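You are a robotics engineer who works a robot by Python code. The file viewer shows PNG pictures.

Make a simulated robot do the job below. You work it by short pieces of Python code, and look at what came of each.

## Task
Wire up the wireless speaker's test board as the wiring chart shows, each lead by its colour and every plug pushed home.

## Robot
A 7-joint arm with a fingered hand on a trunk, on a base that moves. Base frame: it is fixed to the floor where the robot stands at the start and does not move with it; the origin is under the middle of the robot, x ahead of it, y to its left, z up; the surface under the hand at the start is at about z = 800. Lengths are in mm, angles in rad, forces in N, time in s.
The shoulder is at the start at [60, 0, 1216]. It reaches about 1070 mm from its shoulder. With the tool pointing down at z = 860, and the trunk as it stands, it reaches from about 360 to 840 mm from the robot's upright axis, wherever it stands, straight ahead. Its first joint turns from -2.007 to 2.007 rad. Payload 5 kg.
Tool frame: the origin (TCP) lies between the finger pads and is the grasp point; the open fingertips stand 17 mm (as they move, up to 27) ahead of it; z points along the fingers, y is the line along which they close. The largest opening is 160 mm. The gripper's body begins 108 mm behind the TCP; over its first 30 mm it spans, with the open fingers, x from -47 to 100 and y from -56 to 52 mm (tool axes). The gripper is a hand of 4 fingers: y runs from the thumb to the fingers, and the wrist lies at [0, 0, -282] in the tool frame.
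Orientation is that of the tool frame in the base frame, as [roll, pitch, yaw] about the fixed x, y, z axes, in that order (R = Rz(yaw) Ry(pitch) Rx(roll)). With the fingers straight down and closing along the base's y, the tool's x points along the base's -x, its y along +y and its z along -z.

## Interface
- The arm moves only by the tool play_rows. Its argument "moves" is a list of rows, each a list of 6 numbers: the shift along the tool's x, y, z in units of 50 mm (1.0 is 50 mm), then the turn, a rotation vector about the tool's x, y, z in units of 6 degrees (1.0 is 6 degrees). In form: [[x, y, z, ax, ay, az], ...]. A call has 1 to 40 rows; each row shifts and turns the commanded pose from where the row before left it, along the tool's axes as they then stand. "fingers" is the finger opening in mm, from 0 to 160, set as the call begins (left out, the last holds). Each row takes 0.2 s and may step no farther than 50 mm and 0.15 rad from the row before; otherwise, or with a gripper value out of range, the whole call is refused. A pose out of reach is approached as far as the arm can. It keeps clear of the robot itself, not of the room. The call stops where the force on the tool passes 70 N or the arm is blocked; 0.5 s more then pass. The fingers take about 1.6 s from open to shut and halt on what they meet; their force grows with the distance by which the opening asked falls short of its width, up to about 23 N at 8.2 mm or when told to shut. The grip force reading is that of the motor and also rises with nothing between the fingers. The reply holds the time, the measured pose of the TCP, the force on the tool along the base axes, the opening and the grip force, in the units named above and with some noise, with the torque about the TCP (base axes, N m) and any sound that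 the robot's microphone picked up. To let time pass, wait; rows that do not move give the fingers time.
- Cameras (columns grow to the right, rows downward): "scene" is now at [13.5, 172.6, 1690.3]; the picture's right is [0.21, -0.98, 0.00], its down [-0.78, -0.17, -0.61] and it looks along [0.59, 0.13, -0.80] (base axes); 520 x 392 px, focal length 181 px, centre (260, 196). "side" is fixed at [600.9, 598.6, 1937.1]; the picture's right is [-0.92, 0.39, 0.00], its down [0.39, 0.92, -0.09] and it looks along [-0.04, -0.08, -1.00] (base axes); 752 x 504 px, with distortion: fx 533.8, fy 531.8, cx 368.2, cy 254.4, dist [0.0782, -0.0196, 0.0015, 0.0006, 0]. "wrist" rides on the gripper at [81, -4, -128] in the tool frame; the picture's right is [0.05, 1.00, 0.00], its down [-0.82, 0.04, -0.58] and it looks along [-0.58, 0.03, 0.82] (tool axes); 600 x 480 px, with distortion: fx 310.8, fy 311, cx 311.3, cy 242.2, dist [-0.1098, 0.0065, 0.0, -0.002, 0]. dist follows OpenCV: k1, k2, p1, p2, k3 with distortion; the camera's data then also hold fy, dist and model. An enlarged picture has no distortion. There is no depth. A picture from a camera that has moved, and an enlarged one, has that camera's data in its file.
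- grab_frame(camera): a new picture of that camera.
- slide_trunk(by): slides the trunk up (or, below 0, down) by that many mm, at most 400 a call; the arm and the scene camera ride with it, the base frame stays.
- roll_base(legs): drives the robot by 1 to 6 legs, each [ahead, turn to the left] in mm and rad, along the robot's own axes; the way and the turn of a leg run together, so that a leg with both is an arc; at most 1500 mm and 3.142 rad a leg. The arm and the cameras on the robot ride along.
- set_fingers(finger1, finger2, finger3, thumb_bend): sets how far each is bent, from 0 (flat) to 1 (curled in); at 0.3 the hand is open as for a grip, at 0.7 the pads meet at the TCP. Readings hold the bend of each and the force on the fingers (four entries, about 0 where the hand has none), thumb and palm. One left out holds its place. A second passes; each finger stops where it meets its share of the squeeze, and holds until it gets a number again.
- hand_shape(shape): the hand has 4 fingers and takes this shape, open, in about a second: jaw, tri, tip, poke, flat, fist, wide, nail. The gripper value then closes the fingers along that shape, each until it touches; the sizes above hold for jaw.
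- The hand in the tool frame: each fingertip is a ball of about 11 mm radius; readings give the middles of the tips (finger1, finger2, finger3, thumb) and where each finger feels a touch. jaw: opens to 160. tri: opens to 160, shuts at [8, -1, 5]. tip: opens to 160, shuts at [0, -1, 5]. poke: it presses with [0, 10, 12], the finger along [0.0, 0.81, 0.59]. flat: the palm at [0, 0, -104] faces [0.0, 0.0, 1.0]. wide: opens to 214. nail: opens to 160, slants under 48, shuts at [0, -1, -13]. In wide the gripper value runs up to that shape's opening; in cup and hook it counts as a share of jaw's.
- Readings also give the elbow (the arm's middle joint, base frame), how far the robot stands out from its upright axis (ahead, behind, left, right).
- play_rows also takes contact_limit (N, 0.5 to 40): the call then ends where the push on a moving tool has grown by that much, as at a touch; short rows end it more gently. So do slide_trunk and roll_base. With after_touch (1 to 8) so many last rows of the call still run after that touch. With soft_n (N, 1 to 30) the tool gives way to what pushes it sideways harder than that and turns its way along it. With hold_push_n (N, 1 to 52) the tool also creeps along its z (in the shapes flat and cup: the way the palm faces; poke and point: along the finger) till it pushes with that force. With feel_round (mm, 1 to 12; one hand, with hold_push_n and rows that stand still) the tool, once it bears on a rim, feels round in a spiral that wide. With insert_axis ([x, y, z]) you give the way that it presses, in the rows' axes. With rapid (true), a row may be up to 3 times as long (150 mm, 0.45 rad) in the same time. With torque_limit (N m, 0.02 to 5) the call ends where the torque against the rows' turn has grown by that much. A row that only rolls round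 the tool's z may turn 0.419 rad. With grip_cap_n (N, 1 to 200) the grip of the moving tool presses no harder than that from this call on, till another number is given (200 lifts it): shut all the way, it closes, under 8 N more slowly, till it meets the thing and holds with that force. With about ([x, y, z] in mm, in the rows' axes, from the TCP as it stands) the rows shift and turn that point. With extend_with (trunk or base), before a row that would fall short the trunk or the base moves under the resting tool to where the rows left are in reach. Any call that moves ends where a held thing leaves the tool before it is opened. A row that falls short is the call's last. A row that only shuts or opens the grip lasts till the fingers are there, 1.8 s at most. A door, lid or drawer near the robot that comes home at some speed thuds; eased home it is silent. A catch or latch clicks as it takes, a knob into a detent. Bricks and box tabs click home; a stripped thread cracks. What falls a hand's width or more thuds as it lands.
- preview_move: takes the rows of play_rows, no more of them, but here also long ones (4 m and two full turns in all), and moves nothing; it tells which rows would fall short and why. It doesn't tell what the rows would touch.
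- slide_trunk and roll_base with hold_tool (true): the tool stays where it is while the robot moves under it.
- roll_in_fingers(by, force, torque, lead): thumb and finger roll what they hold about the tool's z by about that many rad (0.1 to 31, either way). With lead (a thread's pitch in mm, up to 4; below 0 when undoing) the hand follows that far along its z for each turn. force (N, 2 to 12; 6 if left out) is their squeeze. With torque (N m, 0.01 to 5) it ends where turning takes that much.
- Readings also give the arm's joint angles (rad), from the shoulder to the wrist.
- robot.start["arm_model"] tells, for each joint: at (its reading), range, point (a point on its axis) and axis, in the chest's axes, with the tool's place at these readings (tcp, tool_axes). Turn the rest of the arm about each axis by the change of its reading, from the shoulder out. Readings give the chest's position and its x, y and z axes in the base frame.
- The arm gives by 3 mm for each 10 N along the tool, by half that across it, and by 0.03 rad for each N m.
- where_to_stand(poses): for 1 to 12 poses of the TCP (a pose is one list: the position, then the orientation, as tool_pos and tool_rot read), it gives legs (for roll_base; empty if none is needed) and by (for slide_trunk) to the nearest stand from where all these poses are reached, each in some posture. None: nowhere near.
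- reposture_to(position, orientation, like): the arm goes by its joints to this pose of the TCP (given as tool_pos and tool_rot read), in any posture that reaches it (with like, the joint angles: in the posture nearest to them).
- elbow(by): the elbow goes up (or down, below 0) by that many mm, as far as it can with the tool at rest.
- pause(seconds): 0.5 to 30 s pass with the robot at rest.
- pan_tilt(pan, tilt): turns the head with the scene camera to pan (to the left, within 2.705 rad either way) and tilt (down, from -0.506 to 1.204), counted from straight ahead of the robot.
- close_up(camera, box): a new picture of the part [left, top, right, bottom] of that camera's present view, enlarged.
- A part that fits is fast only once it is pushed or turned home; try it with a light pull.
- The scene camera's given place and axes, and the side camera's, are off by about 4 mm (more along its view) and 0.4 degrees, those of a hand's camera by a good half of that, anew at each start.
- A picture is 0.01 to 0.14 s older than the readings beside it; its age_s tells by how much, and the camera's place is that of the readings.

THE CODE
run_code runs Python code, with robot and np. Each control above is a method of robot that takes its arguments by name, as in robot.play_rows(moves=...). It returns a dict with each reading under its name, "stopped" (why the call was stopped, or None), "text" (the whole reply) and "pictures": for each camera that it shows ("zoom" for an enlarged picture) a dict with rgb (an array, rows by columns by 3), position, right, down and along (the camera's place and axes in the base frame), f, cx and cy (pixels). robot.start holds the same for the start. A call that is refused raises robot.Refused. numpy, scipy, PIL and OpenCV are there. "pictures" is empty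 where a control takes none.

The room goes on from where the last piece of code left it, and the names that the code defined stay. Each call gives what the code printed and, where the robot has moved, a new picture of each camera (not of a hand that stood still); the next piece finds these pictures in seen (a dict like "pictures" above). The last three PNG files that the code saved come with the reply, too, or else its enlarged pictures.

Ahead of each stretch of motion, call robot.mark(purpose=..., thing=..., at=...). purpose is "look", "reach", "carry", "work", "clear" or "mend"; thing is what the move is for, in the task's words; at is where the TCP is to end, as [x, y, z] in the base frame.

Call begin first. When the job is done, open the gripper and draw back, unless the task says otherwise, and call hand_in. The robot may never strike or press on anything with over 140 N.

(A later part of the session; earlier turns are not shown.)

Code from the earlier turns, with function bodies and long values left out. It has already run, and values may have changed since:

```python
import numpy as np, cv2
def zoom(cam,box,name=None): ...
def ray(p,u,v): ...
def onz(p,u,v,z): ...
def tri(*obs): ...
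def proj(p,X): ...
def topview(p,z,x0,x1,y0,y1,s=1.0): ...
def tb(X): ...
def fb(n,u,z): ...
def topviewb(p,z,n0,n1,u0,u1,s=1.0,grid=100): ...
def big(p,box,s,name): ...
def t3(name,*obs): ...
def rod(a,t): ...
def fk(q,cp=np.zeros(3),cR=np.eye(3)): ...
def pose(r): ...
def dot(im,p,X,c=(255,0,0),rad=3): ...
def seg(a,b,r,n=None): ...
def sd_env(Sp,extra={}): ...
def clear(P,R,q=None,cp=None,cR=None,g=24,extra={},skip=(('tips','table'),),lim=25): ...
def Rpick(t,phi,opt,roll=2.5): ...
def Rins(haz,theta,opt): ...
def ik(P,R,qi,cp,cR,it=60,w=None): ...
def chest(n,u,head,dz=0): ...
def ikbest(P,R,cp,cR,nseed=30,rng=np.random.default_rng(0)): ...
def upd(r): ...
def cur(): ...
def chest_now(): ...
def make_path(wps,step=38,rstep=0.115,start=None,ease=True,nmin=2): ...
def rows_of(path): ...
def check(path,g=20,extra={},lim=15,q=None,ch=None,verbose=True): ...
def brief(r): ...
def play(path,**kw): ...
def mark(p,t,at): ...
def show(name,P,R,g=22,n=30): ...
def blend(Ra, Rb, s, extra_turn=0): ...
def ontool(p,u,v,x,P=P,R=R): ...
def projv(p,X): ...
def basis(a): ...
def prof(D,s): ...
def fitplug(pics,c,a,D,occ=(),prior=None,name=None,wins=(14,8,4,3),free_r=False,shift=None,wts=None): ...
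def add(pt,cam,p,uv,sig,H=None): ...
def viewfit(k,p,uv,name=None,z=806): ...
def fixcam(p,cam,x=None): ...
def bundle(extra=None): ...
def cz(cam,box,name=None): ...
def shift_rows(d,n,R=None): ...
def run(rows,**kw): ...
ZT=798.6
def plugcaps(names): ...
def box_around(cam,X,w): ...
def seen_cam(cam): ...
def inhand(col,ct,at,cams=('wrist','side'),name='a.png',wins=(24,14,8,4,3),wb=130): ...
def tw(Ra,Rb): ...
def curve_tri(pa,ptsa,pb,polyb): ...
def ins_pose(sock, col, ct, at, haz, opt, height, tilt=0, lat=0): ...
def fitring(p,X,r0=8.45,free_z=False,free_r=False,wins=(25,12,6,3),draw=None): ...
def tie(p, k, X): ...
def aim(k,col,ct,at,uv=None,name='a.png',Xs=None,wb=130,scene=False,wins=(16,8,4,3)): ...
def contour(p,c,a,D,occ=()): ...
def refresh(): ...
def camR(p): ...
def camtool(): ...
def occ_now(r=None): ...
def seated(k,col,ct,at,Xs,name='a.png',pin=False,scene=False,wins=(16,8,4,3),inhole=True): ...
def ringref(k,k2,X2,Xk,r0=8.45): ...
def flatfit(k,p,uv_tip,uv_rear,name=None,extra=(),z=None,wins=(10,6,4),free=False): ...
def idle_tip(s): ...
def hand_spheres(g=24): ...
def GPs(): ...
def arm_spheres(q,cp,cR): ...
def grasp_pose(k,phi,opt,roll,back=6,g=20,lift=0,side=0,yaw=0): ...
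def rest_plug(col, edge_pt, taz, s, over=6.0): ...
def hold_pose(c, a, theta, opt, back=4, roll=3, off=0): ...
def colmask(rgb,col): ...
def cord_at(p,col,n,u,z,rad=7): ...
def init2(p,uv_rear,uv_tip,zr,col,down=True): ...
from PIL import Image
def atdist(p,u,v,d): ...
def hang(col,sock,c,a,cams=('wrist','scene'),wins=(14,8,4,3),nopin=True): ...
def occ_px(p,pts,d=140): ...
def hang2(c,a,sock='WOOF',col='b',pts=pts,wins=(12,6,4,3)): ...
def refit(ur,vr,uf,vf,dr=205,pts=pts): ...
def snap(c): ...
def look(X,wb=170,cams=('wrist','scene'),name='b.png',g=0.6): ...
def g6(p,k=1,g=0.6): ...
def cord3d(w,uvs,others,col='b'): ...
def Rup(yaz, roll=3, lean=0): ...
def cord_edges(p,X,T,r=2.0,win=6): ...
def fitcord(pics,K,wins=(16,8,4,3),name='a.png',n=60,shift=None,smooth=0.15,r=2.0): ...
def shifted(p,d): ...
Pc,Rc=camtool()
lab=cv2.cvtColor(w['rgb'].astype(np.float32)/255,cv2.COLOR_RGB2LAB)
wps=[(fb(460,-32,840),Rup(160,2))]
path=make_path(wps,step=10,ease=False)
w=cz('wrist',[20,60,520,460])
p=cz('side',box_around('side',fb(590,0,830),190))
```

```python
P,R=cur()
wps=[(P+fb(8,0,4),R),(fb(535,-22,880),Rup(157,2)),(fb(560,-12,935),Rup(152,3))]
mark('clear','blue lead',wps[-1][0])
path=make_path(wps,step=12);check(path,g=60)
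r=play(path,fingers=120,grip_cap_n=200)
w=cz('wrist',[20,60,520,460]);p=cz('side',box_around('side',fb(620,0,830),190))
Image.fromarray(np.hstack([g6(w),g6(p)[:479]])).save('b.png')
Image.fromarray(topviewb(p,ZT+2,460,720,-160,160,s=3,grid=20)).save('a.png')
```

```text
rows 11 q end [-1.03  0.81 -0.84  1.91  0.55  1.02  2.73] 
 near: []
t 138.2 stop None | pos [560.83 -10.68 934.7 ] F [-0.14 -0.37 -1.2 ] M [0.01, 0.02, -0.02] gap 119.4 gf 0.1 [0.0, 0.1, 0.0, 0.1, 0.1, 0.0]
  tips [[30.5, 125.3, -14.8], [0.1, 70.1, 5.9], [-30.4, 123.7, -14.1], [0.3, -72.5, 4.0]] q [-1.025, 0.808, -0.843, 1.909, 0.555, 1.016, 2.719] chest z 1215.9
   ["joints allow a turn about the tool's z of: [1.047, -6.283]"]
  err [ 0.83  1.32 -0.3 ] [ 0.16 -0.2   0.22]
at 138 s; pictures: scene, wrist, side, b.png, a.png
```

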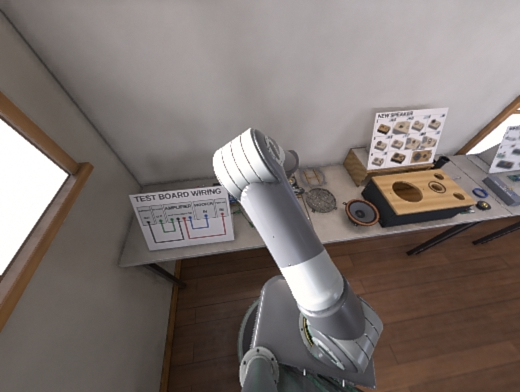

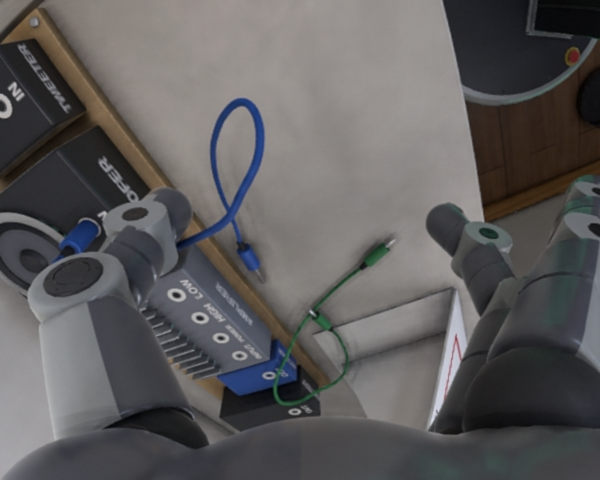

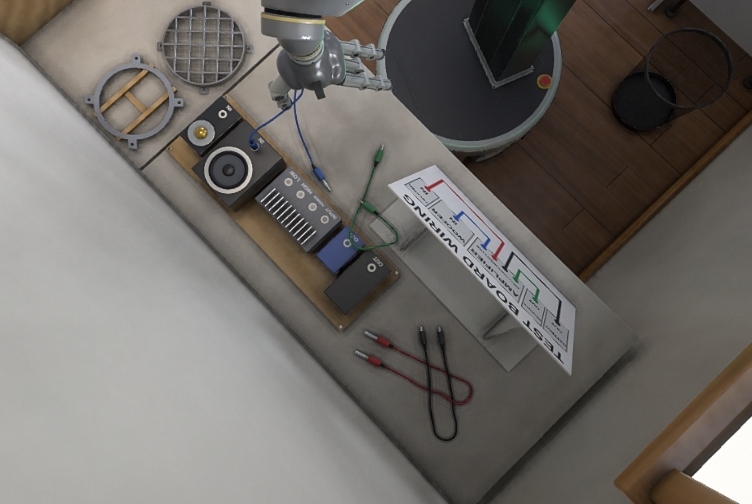

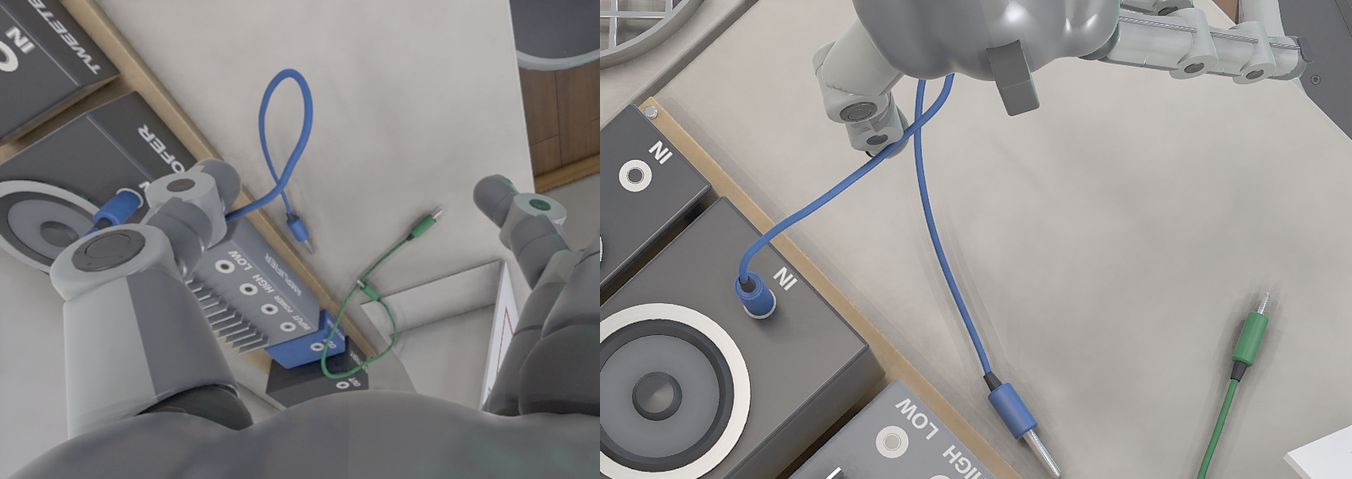

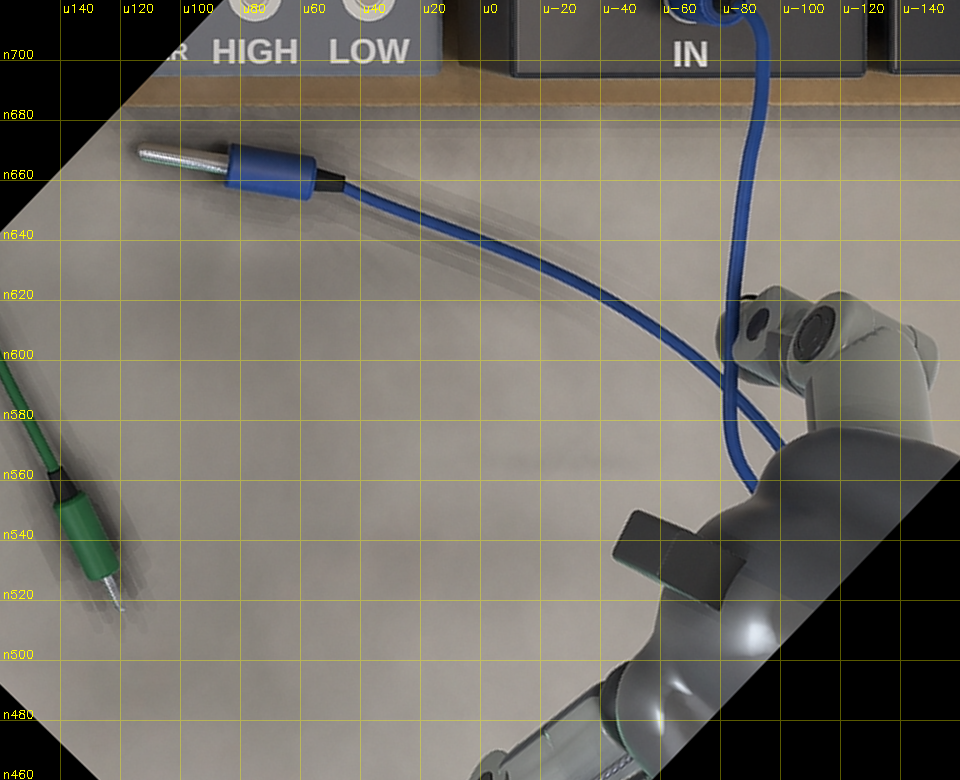

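```python
P,R=cur()
wps=[(P+fb(2,-4,26),R),(fb(585,30,950),Rup(160,1)),(fb(594,50,905),Rup(166,1))]
mark('reach','loose blue plug',wps[-1][0])
path=make_path(wps,step=22);check(path,g=120)
r=play(path)
w=cz('wrist',[20,60,520,460]);p=cz('side',box_around('side',fb(620,0,830),190))
Image.fromarray(np.hstack([g6(w),g6(p)[:479]])).save('b.png')
Image.fromarray(topviewb(p,ZT+2,460,720,-160,160,s=3,grid=20)).save('a.png')
```

```text
rows 8 q end [-1.06  0.88 -0.75  1.8   0.56  0.96  2.66] 
 near: []
t 140.1 stop None | pos [593.15  50.57 904.4 ] F [ 0.27  0.43 -0.1 ] M [0.01, 0.0, 0.01] gap 119.4 gf 0.0 [0.0, 0.2, 0.1, 0.1, 0.0, 0.0]
  tips [[30.5, 125.3, -14.8], [0.1, 70.1, 5.9], [-30.4, 123.7, -14.1], [0.3, -72.5, 4.0]] q [-1.056, 0.887, -0.754, 1.796, 0.564, 0.97, 2.653] chest z 1216.0
   ["joints allow a turn about the tool's z of: [1.047, -6.283]"]
  err [-0.85  0.57 -0.6 ] [ 0.22  0.42 -0.2 ]
at 140 s; pictures: scene, wrist, side, b.png, a.png
```

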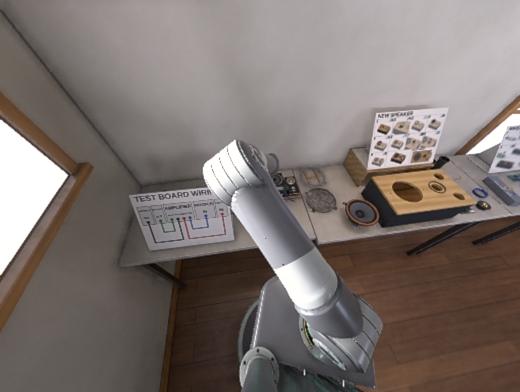

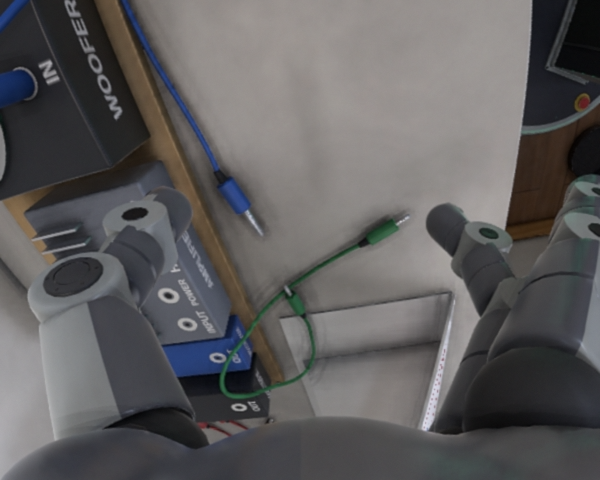

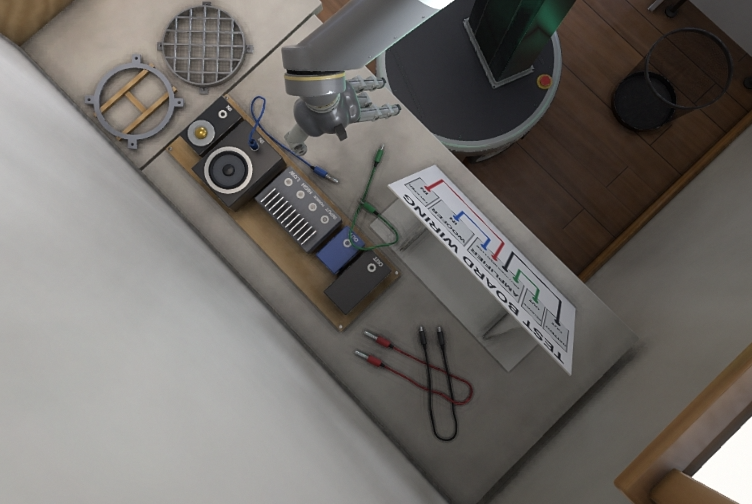

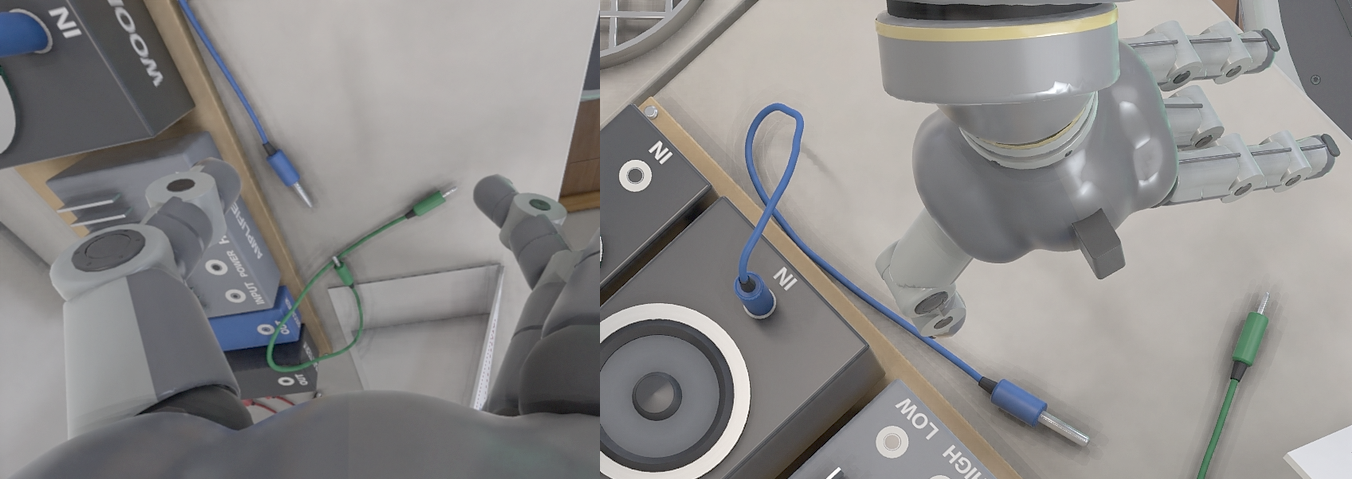

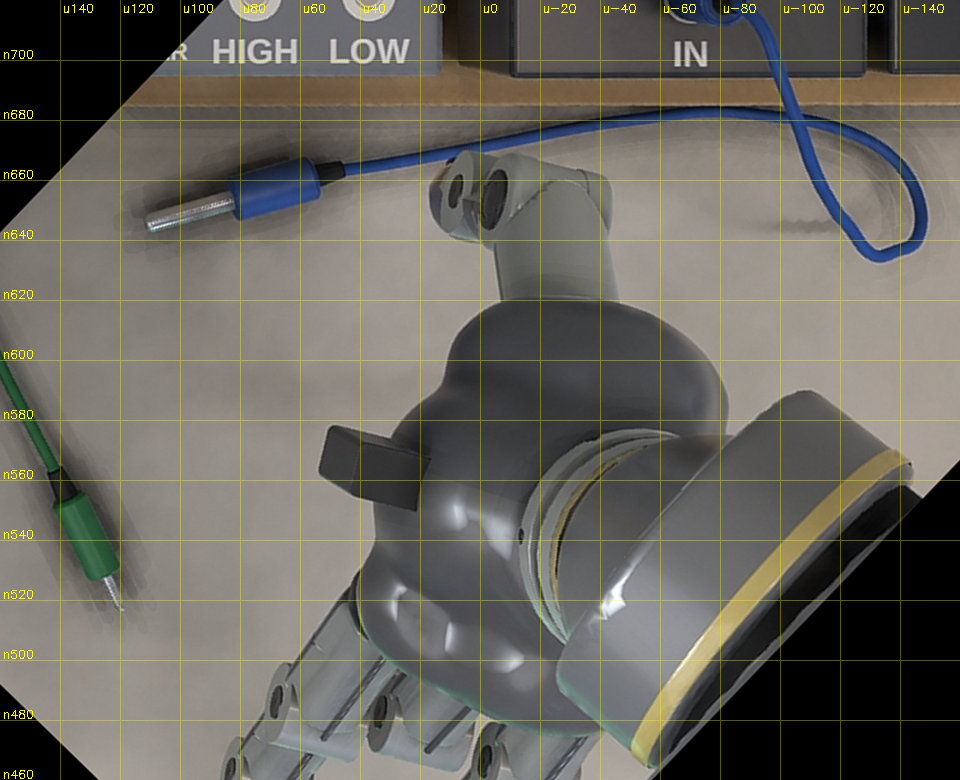

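```python
flatfit('b1',p,(488,444),(397,392),name='a.png')
th=np.array([0.3,-72.5,4.0])
def thumb_at(n,u,z,yaz): 
    R=Rup(yaz,3);return fb(n,u,z)-R@th,R
wps=[thumb_at(675,53,850,172),thumb_at(676.5,53,826,174)]
path=make_path(wps,step=14);check(path,g=120)
mark('reach','loose blue plug',wps[-1][0])
r=play(path)
w=cz('wrist',[100,130,300,290]);p=cz('side',box_around('side',fb(660,50,810),110))
Image.fromarray(np.hstack([g6(w),g6(p)[:479]])).save('b.png')
```

```text
fit c [657.8   70.66 806.1 ] a [-0.267, 0.964, 0.0] r 7.45 n 78 med res 0.19 shift 
b1 az 105
rows 8 q end [-0.98  1.03 -0.65  1.69  0.6   0.92  2.55] 
 near: [(-13.5, 8, ('dist', 'amp')), (-13.5, 8, ('pinch', 'amp')), (-12.2, 8, ('knuck', 'amp')), (8.5, 8, ('tips', 'amp'))]
t 142.1 stop None | pos [604.58  60.8  833.3 ] F [-0.06  0.13 -0.6 ] M [0.03, 0.01, 0.0] gap 119.4 gf 0.1 [0.0, 0.0, 0.0, 0.1, 0.1, 0.1]
  tips [[30.5, 125.3, -14.8], [0.1, 70.1, 5.9], [-30.4, 123.7, -14.1], [0.3, -72.5, 4.0]] q [-0.988, 1.03, -0.653, 1.695, 0.613, 0.906, 2.552] chest z 1216.0
   ["joints allow a turn about the tool's z of: [0.873, -6.283]"]
  err [-0.15 -0.05 -0.49] [-0.39 -0.41 -0.01]
at 142 s; pictures: scene, wrist, side, a.png, b.png
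```

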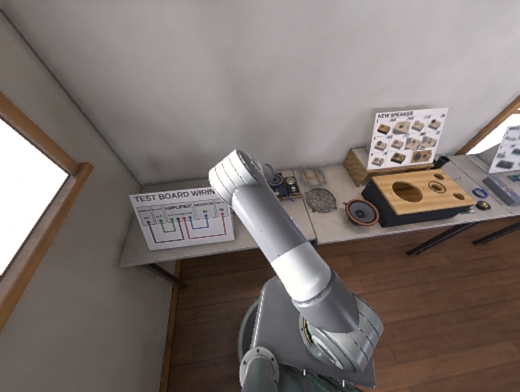

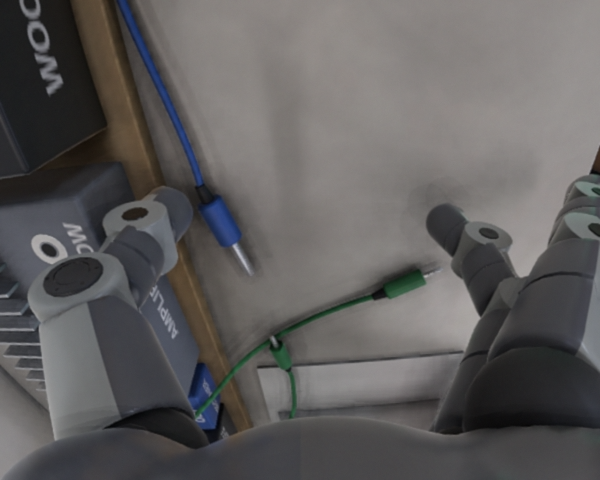

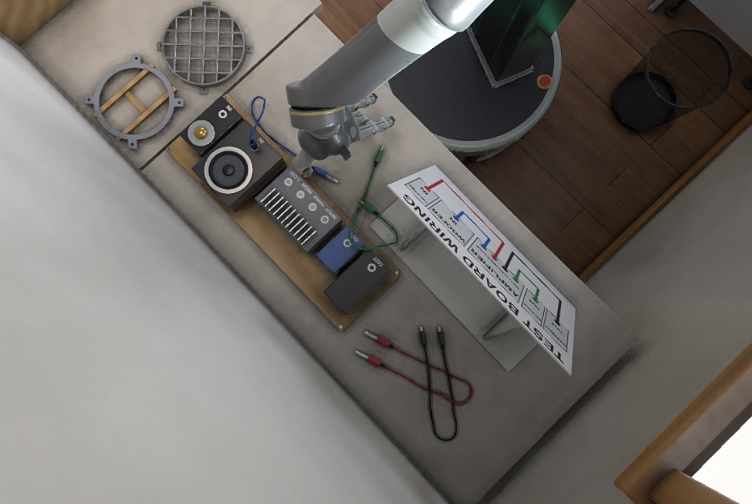

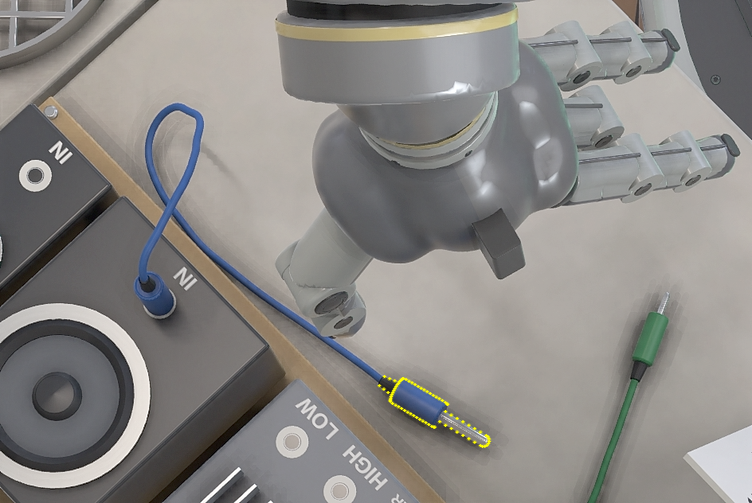

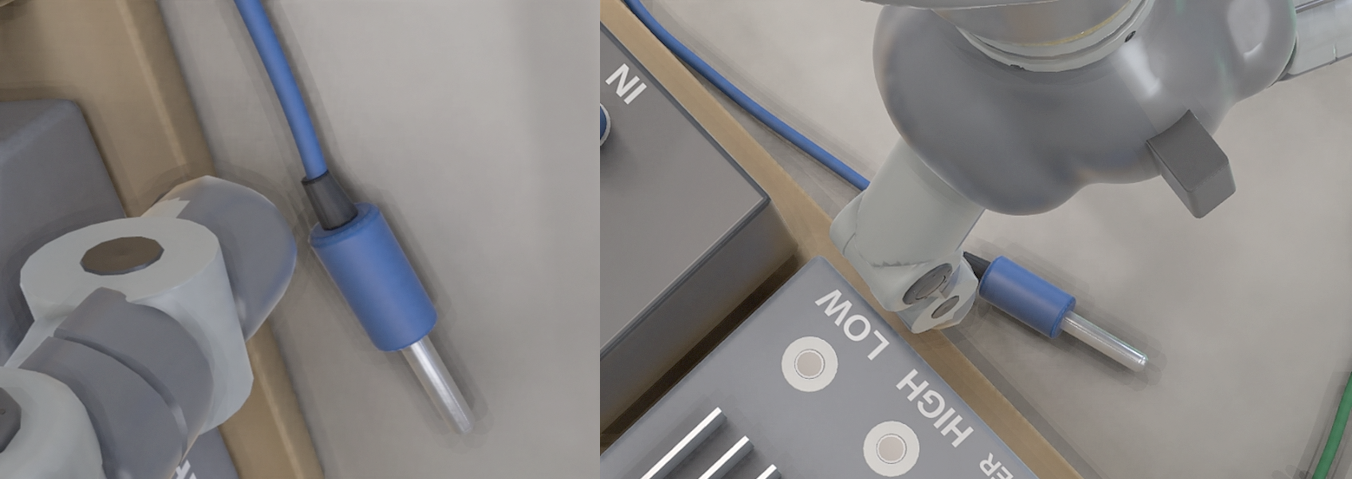

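```python
P,R=cur()
wps=[thumb_at(671,52,819,174),thumb_at(660,51,816.5,175),thumb_at(575,48,816.5,184)]
path=make_path(wps,step=9,ease=False)
mark('carry','loose blue plug into the open',wps[-1][0])
r=play(path,contact_limit=5)
w=cz('wrist',[40,40,440,360]);p=cz('side',box_around('side',fb(610,30,810),150))
Image.fromarray(np.hstack([g6(w),g6(p)[:479]])).save('b.png')
Image.fromarray(np.vstack([topviewb(p,ZT+2,520,720,-160,160,s=3,grid=20),topviewb(w,ZT+2,520,720,-160,160,s=3,grid=20)])).save('a.png')
```

```text
t 143.0 stop stopped in row 1: the force on the tool changed by as much as was asked; the commanded pose now lies on the row's line, as far along as the tool got | pos [603.12  59.75 832.4 ] F [-0.51  0.62  0.8 ] M [0.04, -0.06, 0.01] gap 119.3 gf 0.1 [0.0, 0.0, 0.1, 0.0, 1.0, 0.0]
  tips [[30.5, 125.3, -14.8], [0.1, 70.1, 5.9], [-30.4, 123.7, -14.1], [0.3, -72.5, 4.0]] q [-0.983, 1.028, -0.648, 1.695, 0.616, 0.906, 2.545] chest z 1215.9
   ['touch: [-, -, -, [-3.5, -81.7, 16.9]]', "joints allow a turn about the tool's z of: [0.873, -6.283]", "stopped in row 1: the force on the tool changed by as much as was asked; the commanded pose now lies on the row's line, as far along as the tool got"]
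  err [100.16  16.48   8.11] [-0.01 -0.39 -9.89]
at 143 s; pictures: scene, wrist, side, b.png, a.png
```

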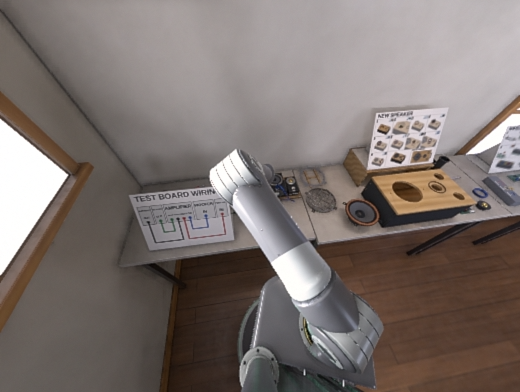

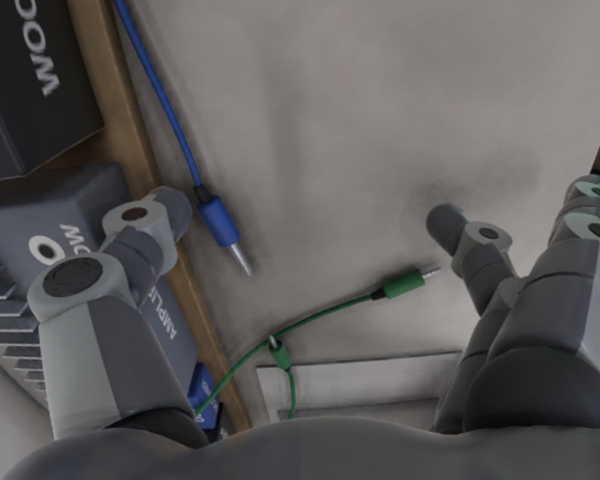

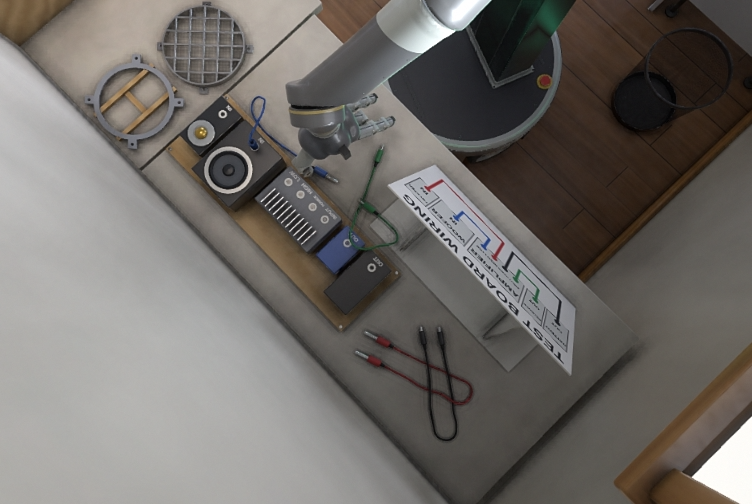

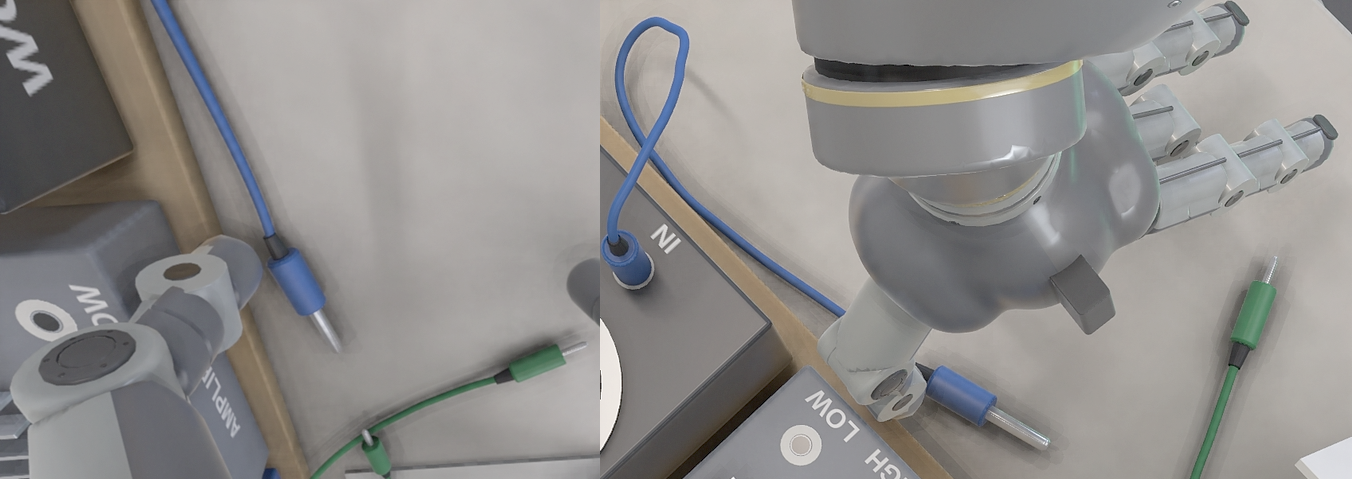

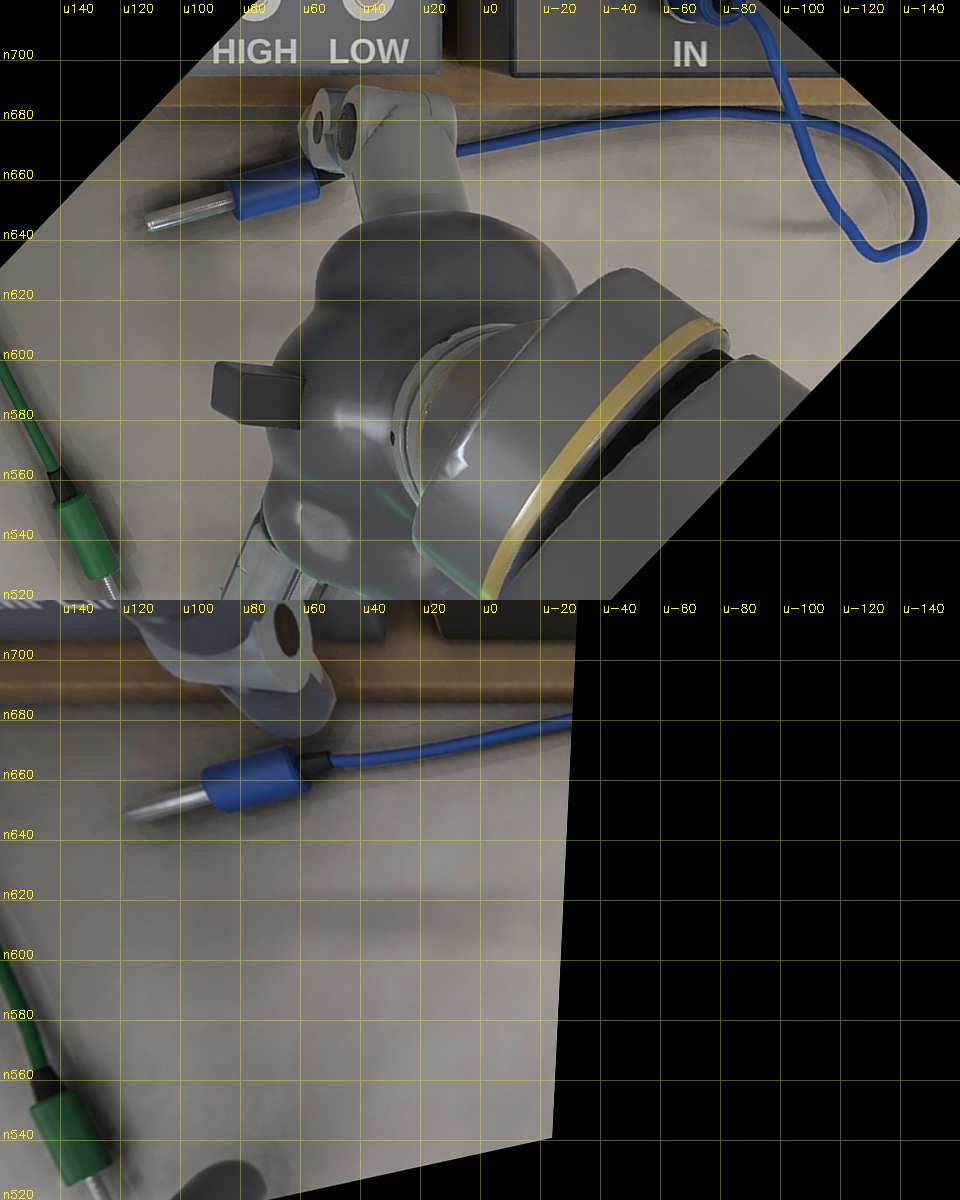

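```python
wps=[thumb_at(670.5,52,824.5,174),thumb_at(666,52,820,174),thumb_at(656,51,816.5,175),thumb_at(575,48,816.5,184)]
path=[cur()]+wps[:3]+make_path(wps[3:],step=9,ease=False,start=wps[2])[1:]
r=play(path,contact_limit=5)
w=cz('wrist',[40,40,440,360]);p=cz('side',box_around('side',fb(610,30,810),150))
Image.fromarray(np.hstack([g6(w),g6(p)[:479]])).save('b.png')
Image.fromarray(np.vstack([topviewb(p,ZT+2,520,720,-160,160,s=3,grid=20),topviewb(w,ZT+2,520,720,-160,160,s=3,grid=20)])).save('a.png')
```

```text
t 147.6 stop None | pos [502.93  43.04 825.9 ] F [ 0.51 -0.62  0.8 ] M [0.0, -0.03, 0.03] gap 119.4 gf 0.0 [0.1, 0.0, 0.0, 0.0, 0.6, 0.0]
  tips [[30.5, 125.3, -14.8], [0.1, 70.1, 5.9], [-30.4, 123.7, -14.1], [0.3, -72.5, 4.0]] q [-0.988, 0.885, -0.562, 2.025, 0.723, 0.654, 2.316] chest z 1216.0
   ['touch: [-, -, -, [0.1, -65.2, 13.0]]', "joints allow a turn about the tool's z of: [1.222, -6.283]"]
  err [-0.03 -0.22  1.61] [-0.25  0.23  0.07]
at 148 s; pictures: scene, wrist, side, b.png, a.png
```

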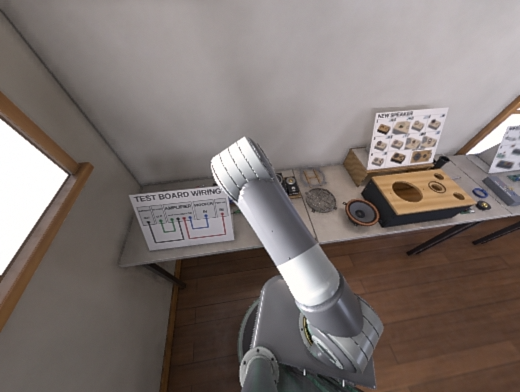

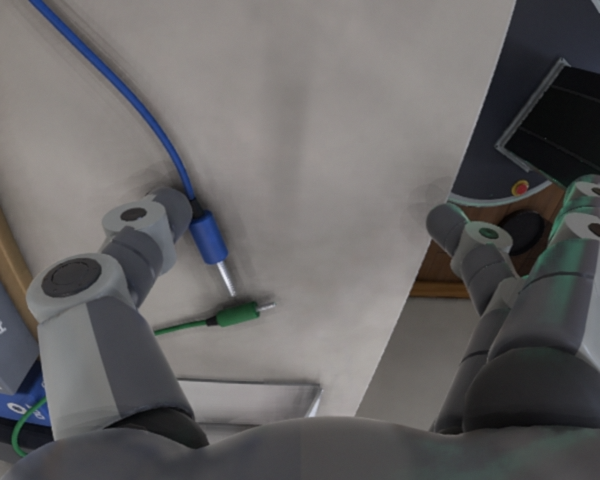

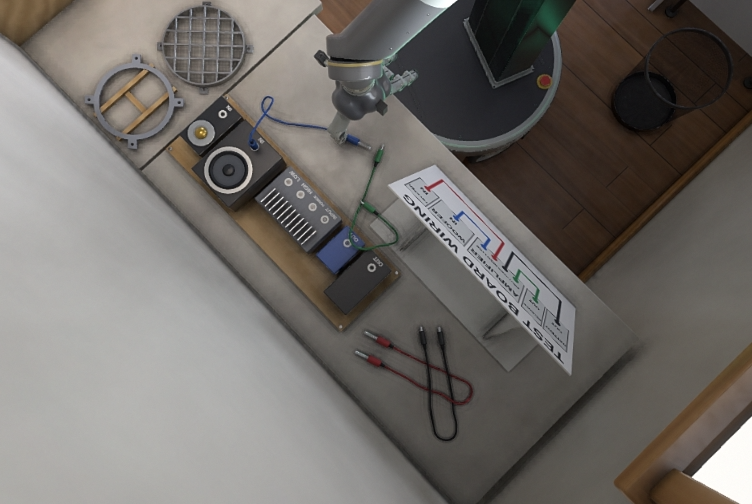

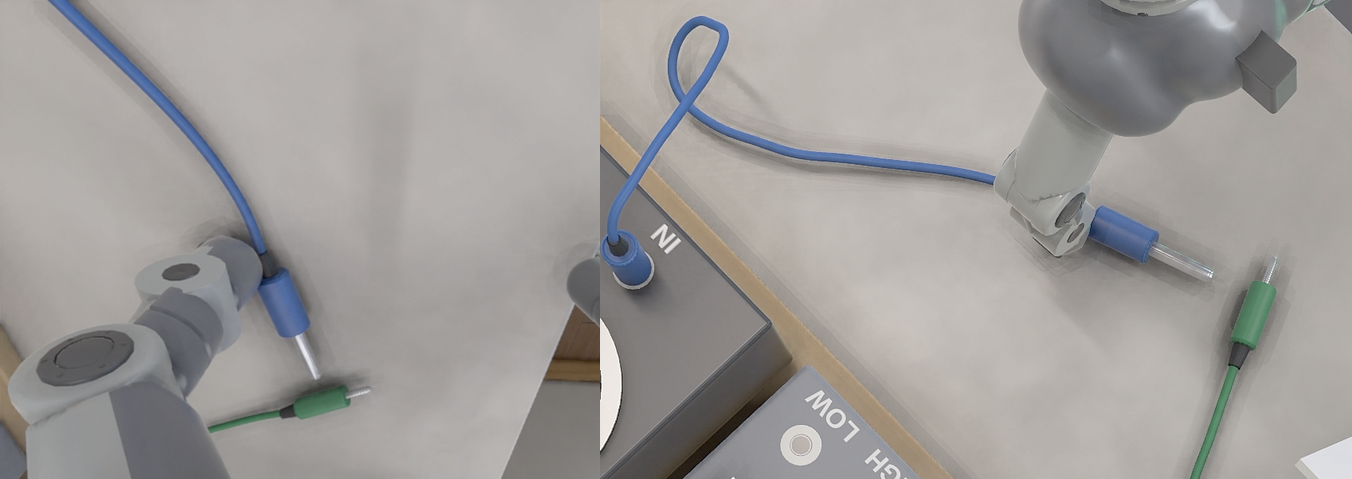

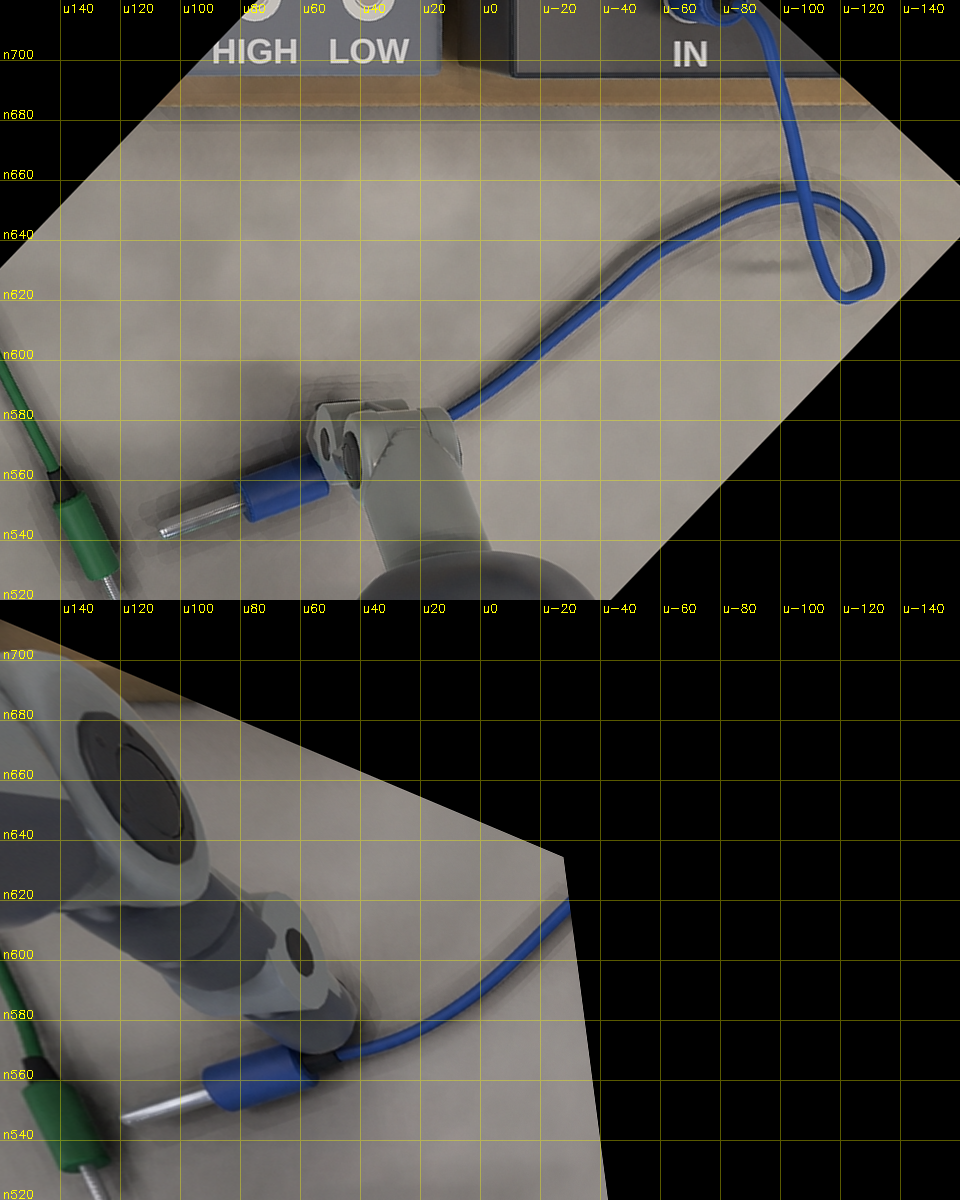

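```python
P,R=cur()
wps=[(P+fb(8,-2,24),R),(fb(560,15,858),Rup(205,3)),(fb(591,0,828),Rup(214,3))]
mark('reach','blue lead behind its loose plug',fb(591,0,800))
path=make_path(wps,step=17);check(path,g=30)
r=play(path,fingers=14)
w=cz('wrist',[160,120,460,360]);p=cz('side',box_around('side',fb(600,10,810),150))
Image.fromarray(np.hstack([g6(w),g6(p)[:479]])).save('b.png')
Image.fromarray(np.vstack([topviewb(p,ZT+2,520,680,-100,140,s=3,grid=20),topviewb(w,ZT+2,520,680,-100,140,s=3,grid=20)])).save('a.png')
```

```text
rows 10 q end [-0.8   0.95 -0.5   1.76  0.46  0.75  1.92] 
 near: []
t 150.1 stop None | pos [590.58   0.25 828.1 ] F [-0.21 -0.56  0.2 ] M [-0.01, -0.02, -0.02] gap 69.8 gf 10.2 [0.0, 0.0, 0.0, 0.1, 0.0, 0.0]
  tips [[30.5, 125.3, -14.8], [0.2, 18.1, -10.6], [-30.0, 123.1, -12.5], [0.6, -55.1, 3.4]] q [-0.799, 0.955, -0.497, 1.761, 0.469, 0.747, 1.918] chest z 1216.0
   ["joints allow a turn about the tool's z of: [1.745, -6.109]"]
  err [-0.42  0.25  0.1 ] [ 0.15 -0.23 -0.19]
at 151 s; pictures: scene, wrist, side, b.png, a.png
```

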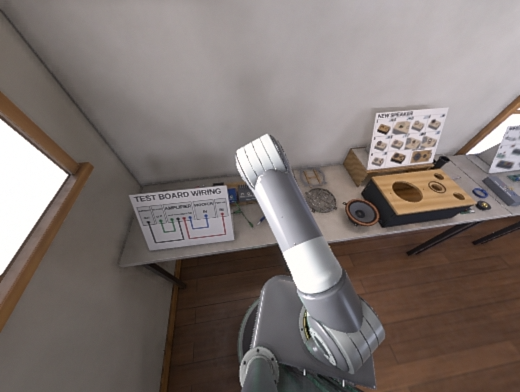

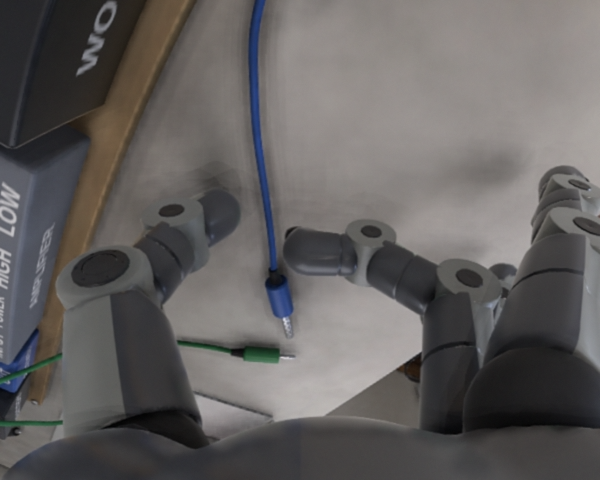

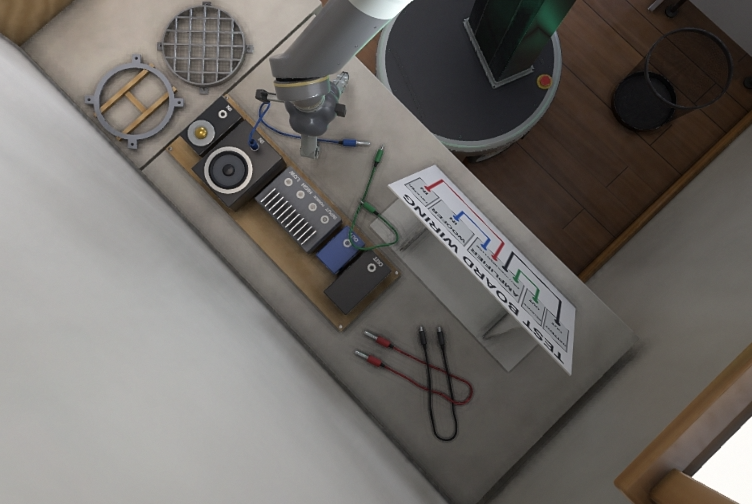

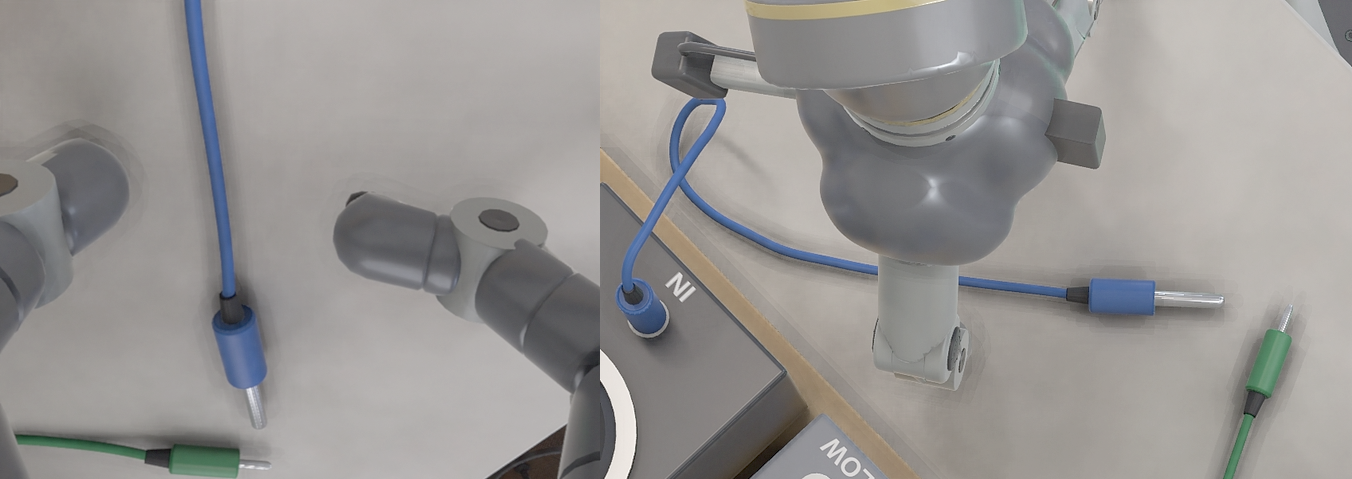

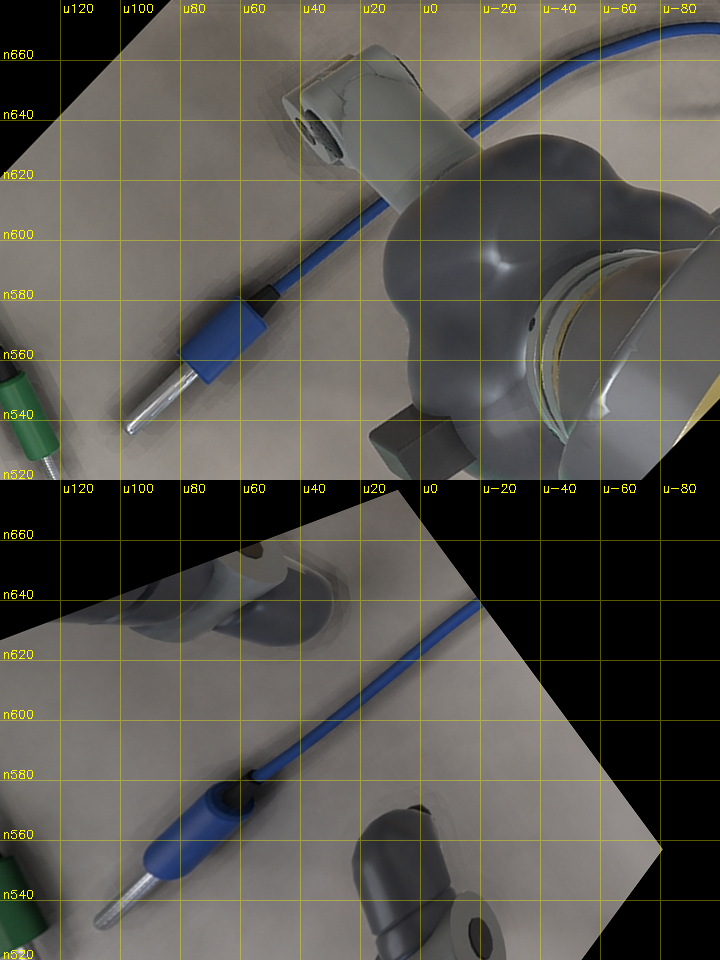

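```python
r=upd(robot.pause(seconds=0.5));brief(r)
w=cz('wrist',[110,120,410,360]);Image.fromarray(g6(w)).save('b.png')
X0,az=cord_at(p,'b',612,13,ZT+2,rad=6);print(tb(X0),az)
X0,az=cord_at(w,'b',612,13,ZT+2);print(tb(X0),az)
```

```text
t 153.2 stop None | pos [590.84   0.37 827.8 ] F [ 0.07 -0.67  0.2 ] M [0.04, 0.03, 0.0] gap 65.8 gf 0.2 [0.1, 0.1, 0.1, 0.1, 0.0, 0.0]
  tips [[30.1, 123.4, -14.2], [0.9, 16.9, -11.9], [-30.2, 124.9, -15.2], [0.2, -61.4, 4.0]] q [-0.799, 0.955, -0.496, 1.761, 0.469, 0.747, 1.918] chest z 1216.0
   ['mean force: [-0.3, -0.13, 0.07]']
[609.76  15.66 800.6 ] 127.49102469613234
[612.7   12.97 800.6 ] 129.7679527899013
at 153 s; pictures: scene, wrist, side, b.png
```

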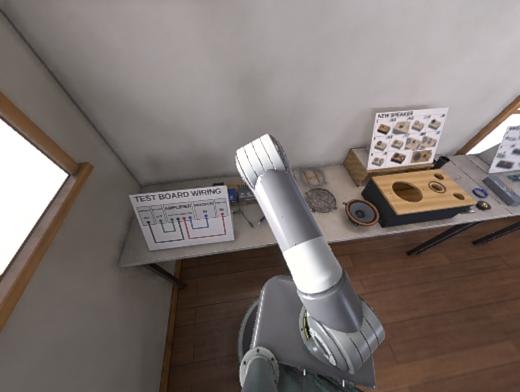

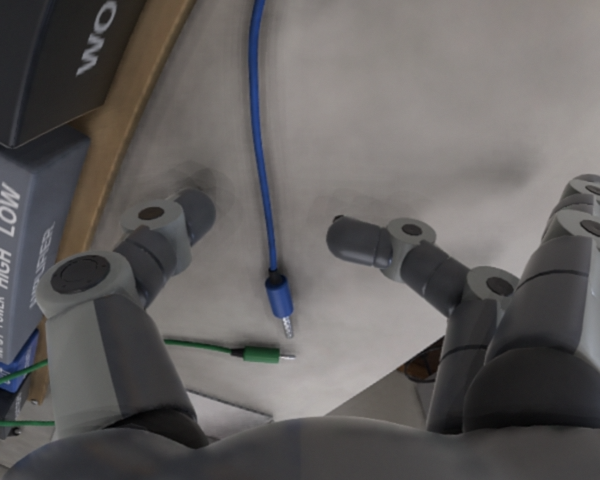

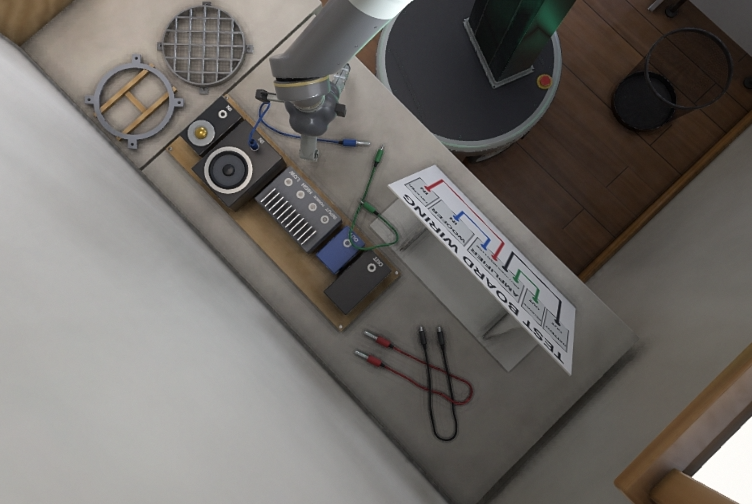

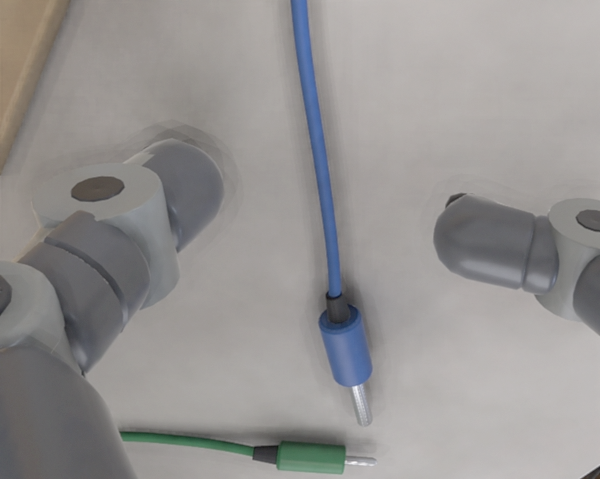

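```python
R1=Rup(218,3);Xc=fb(612.5,12.5,ZT+2);P1=Xc-R1@[0,-1.5,0];P1[2]=830
mark('reach','blue lead behind its loose plug',[*P1[:2],800])
P,R=cur();path=make_path([(P1,R1)],step=7,ease=False)
rows=rows_of(path)
r=run(rows[:2],fingers=72)
r=run(rows[2:],fingers=14)
```

```text
t 154.7 stop None | pos [600.39   6.18 826.9 ] F [ 0.47  0.68 -0.3 ] M [0.01, 0.01, -0.02] gap 73.5 gf 0.1 [0.0, 0.0, 0.0, 0.0, 0.1, 0.0]
  tips [[30.2, 120.9, -11.2], [0.1, 45.7, 6.1], [-30.2, 123.5, -14.9], [0.2, -49.5, 5.2]] q [-0.801, 0.974, -0.497, 1.716, 0.436, 0.785, 1.906] chest z 1216.0
   ["joints allow a turn about the tool's z of: [1.745, -5.934]"]
t 155.6 stop None | pos [613.2   11.83 828.9 ] F [ 0.22  0.02 -0.5 ] M [-0.03, -0.05, 0.0] gap 26.8 gf 0.0 [0.1, 0.1, 0.0, 0.0, 0.0, 0.1]
  tips [[30.0, 125.0, -15.2], [-0.2, 21.9, -12.1], [-30.2, 123.5, -14.9], [-0.6, -32.4, -16.0]] q [-0.803, 0.986, -0.496, 1.674, 0.412, 0.81, 1.894] chest z 1216.0
   ["joints allow a turn about the tool's z of: [1.745, -5.934]"]
at 156 s; pictures: scene, wrist, side
```

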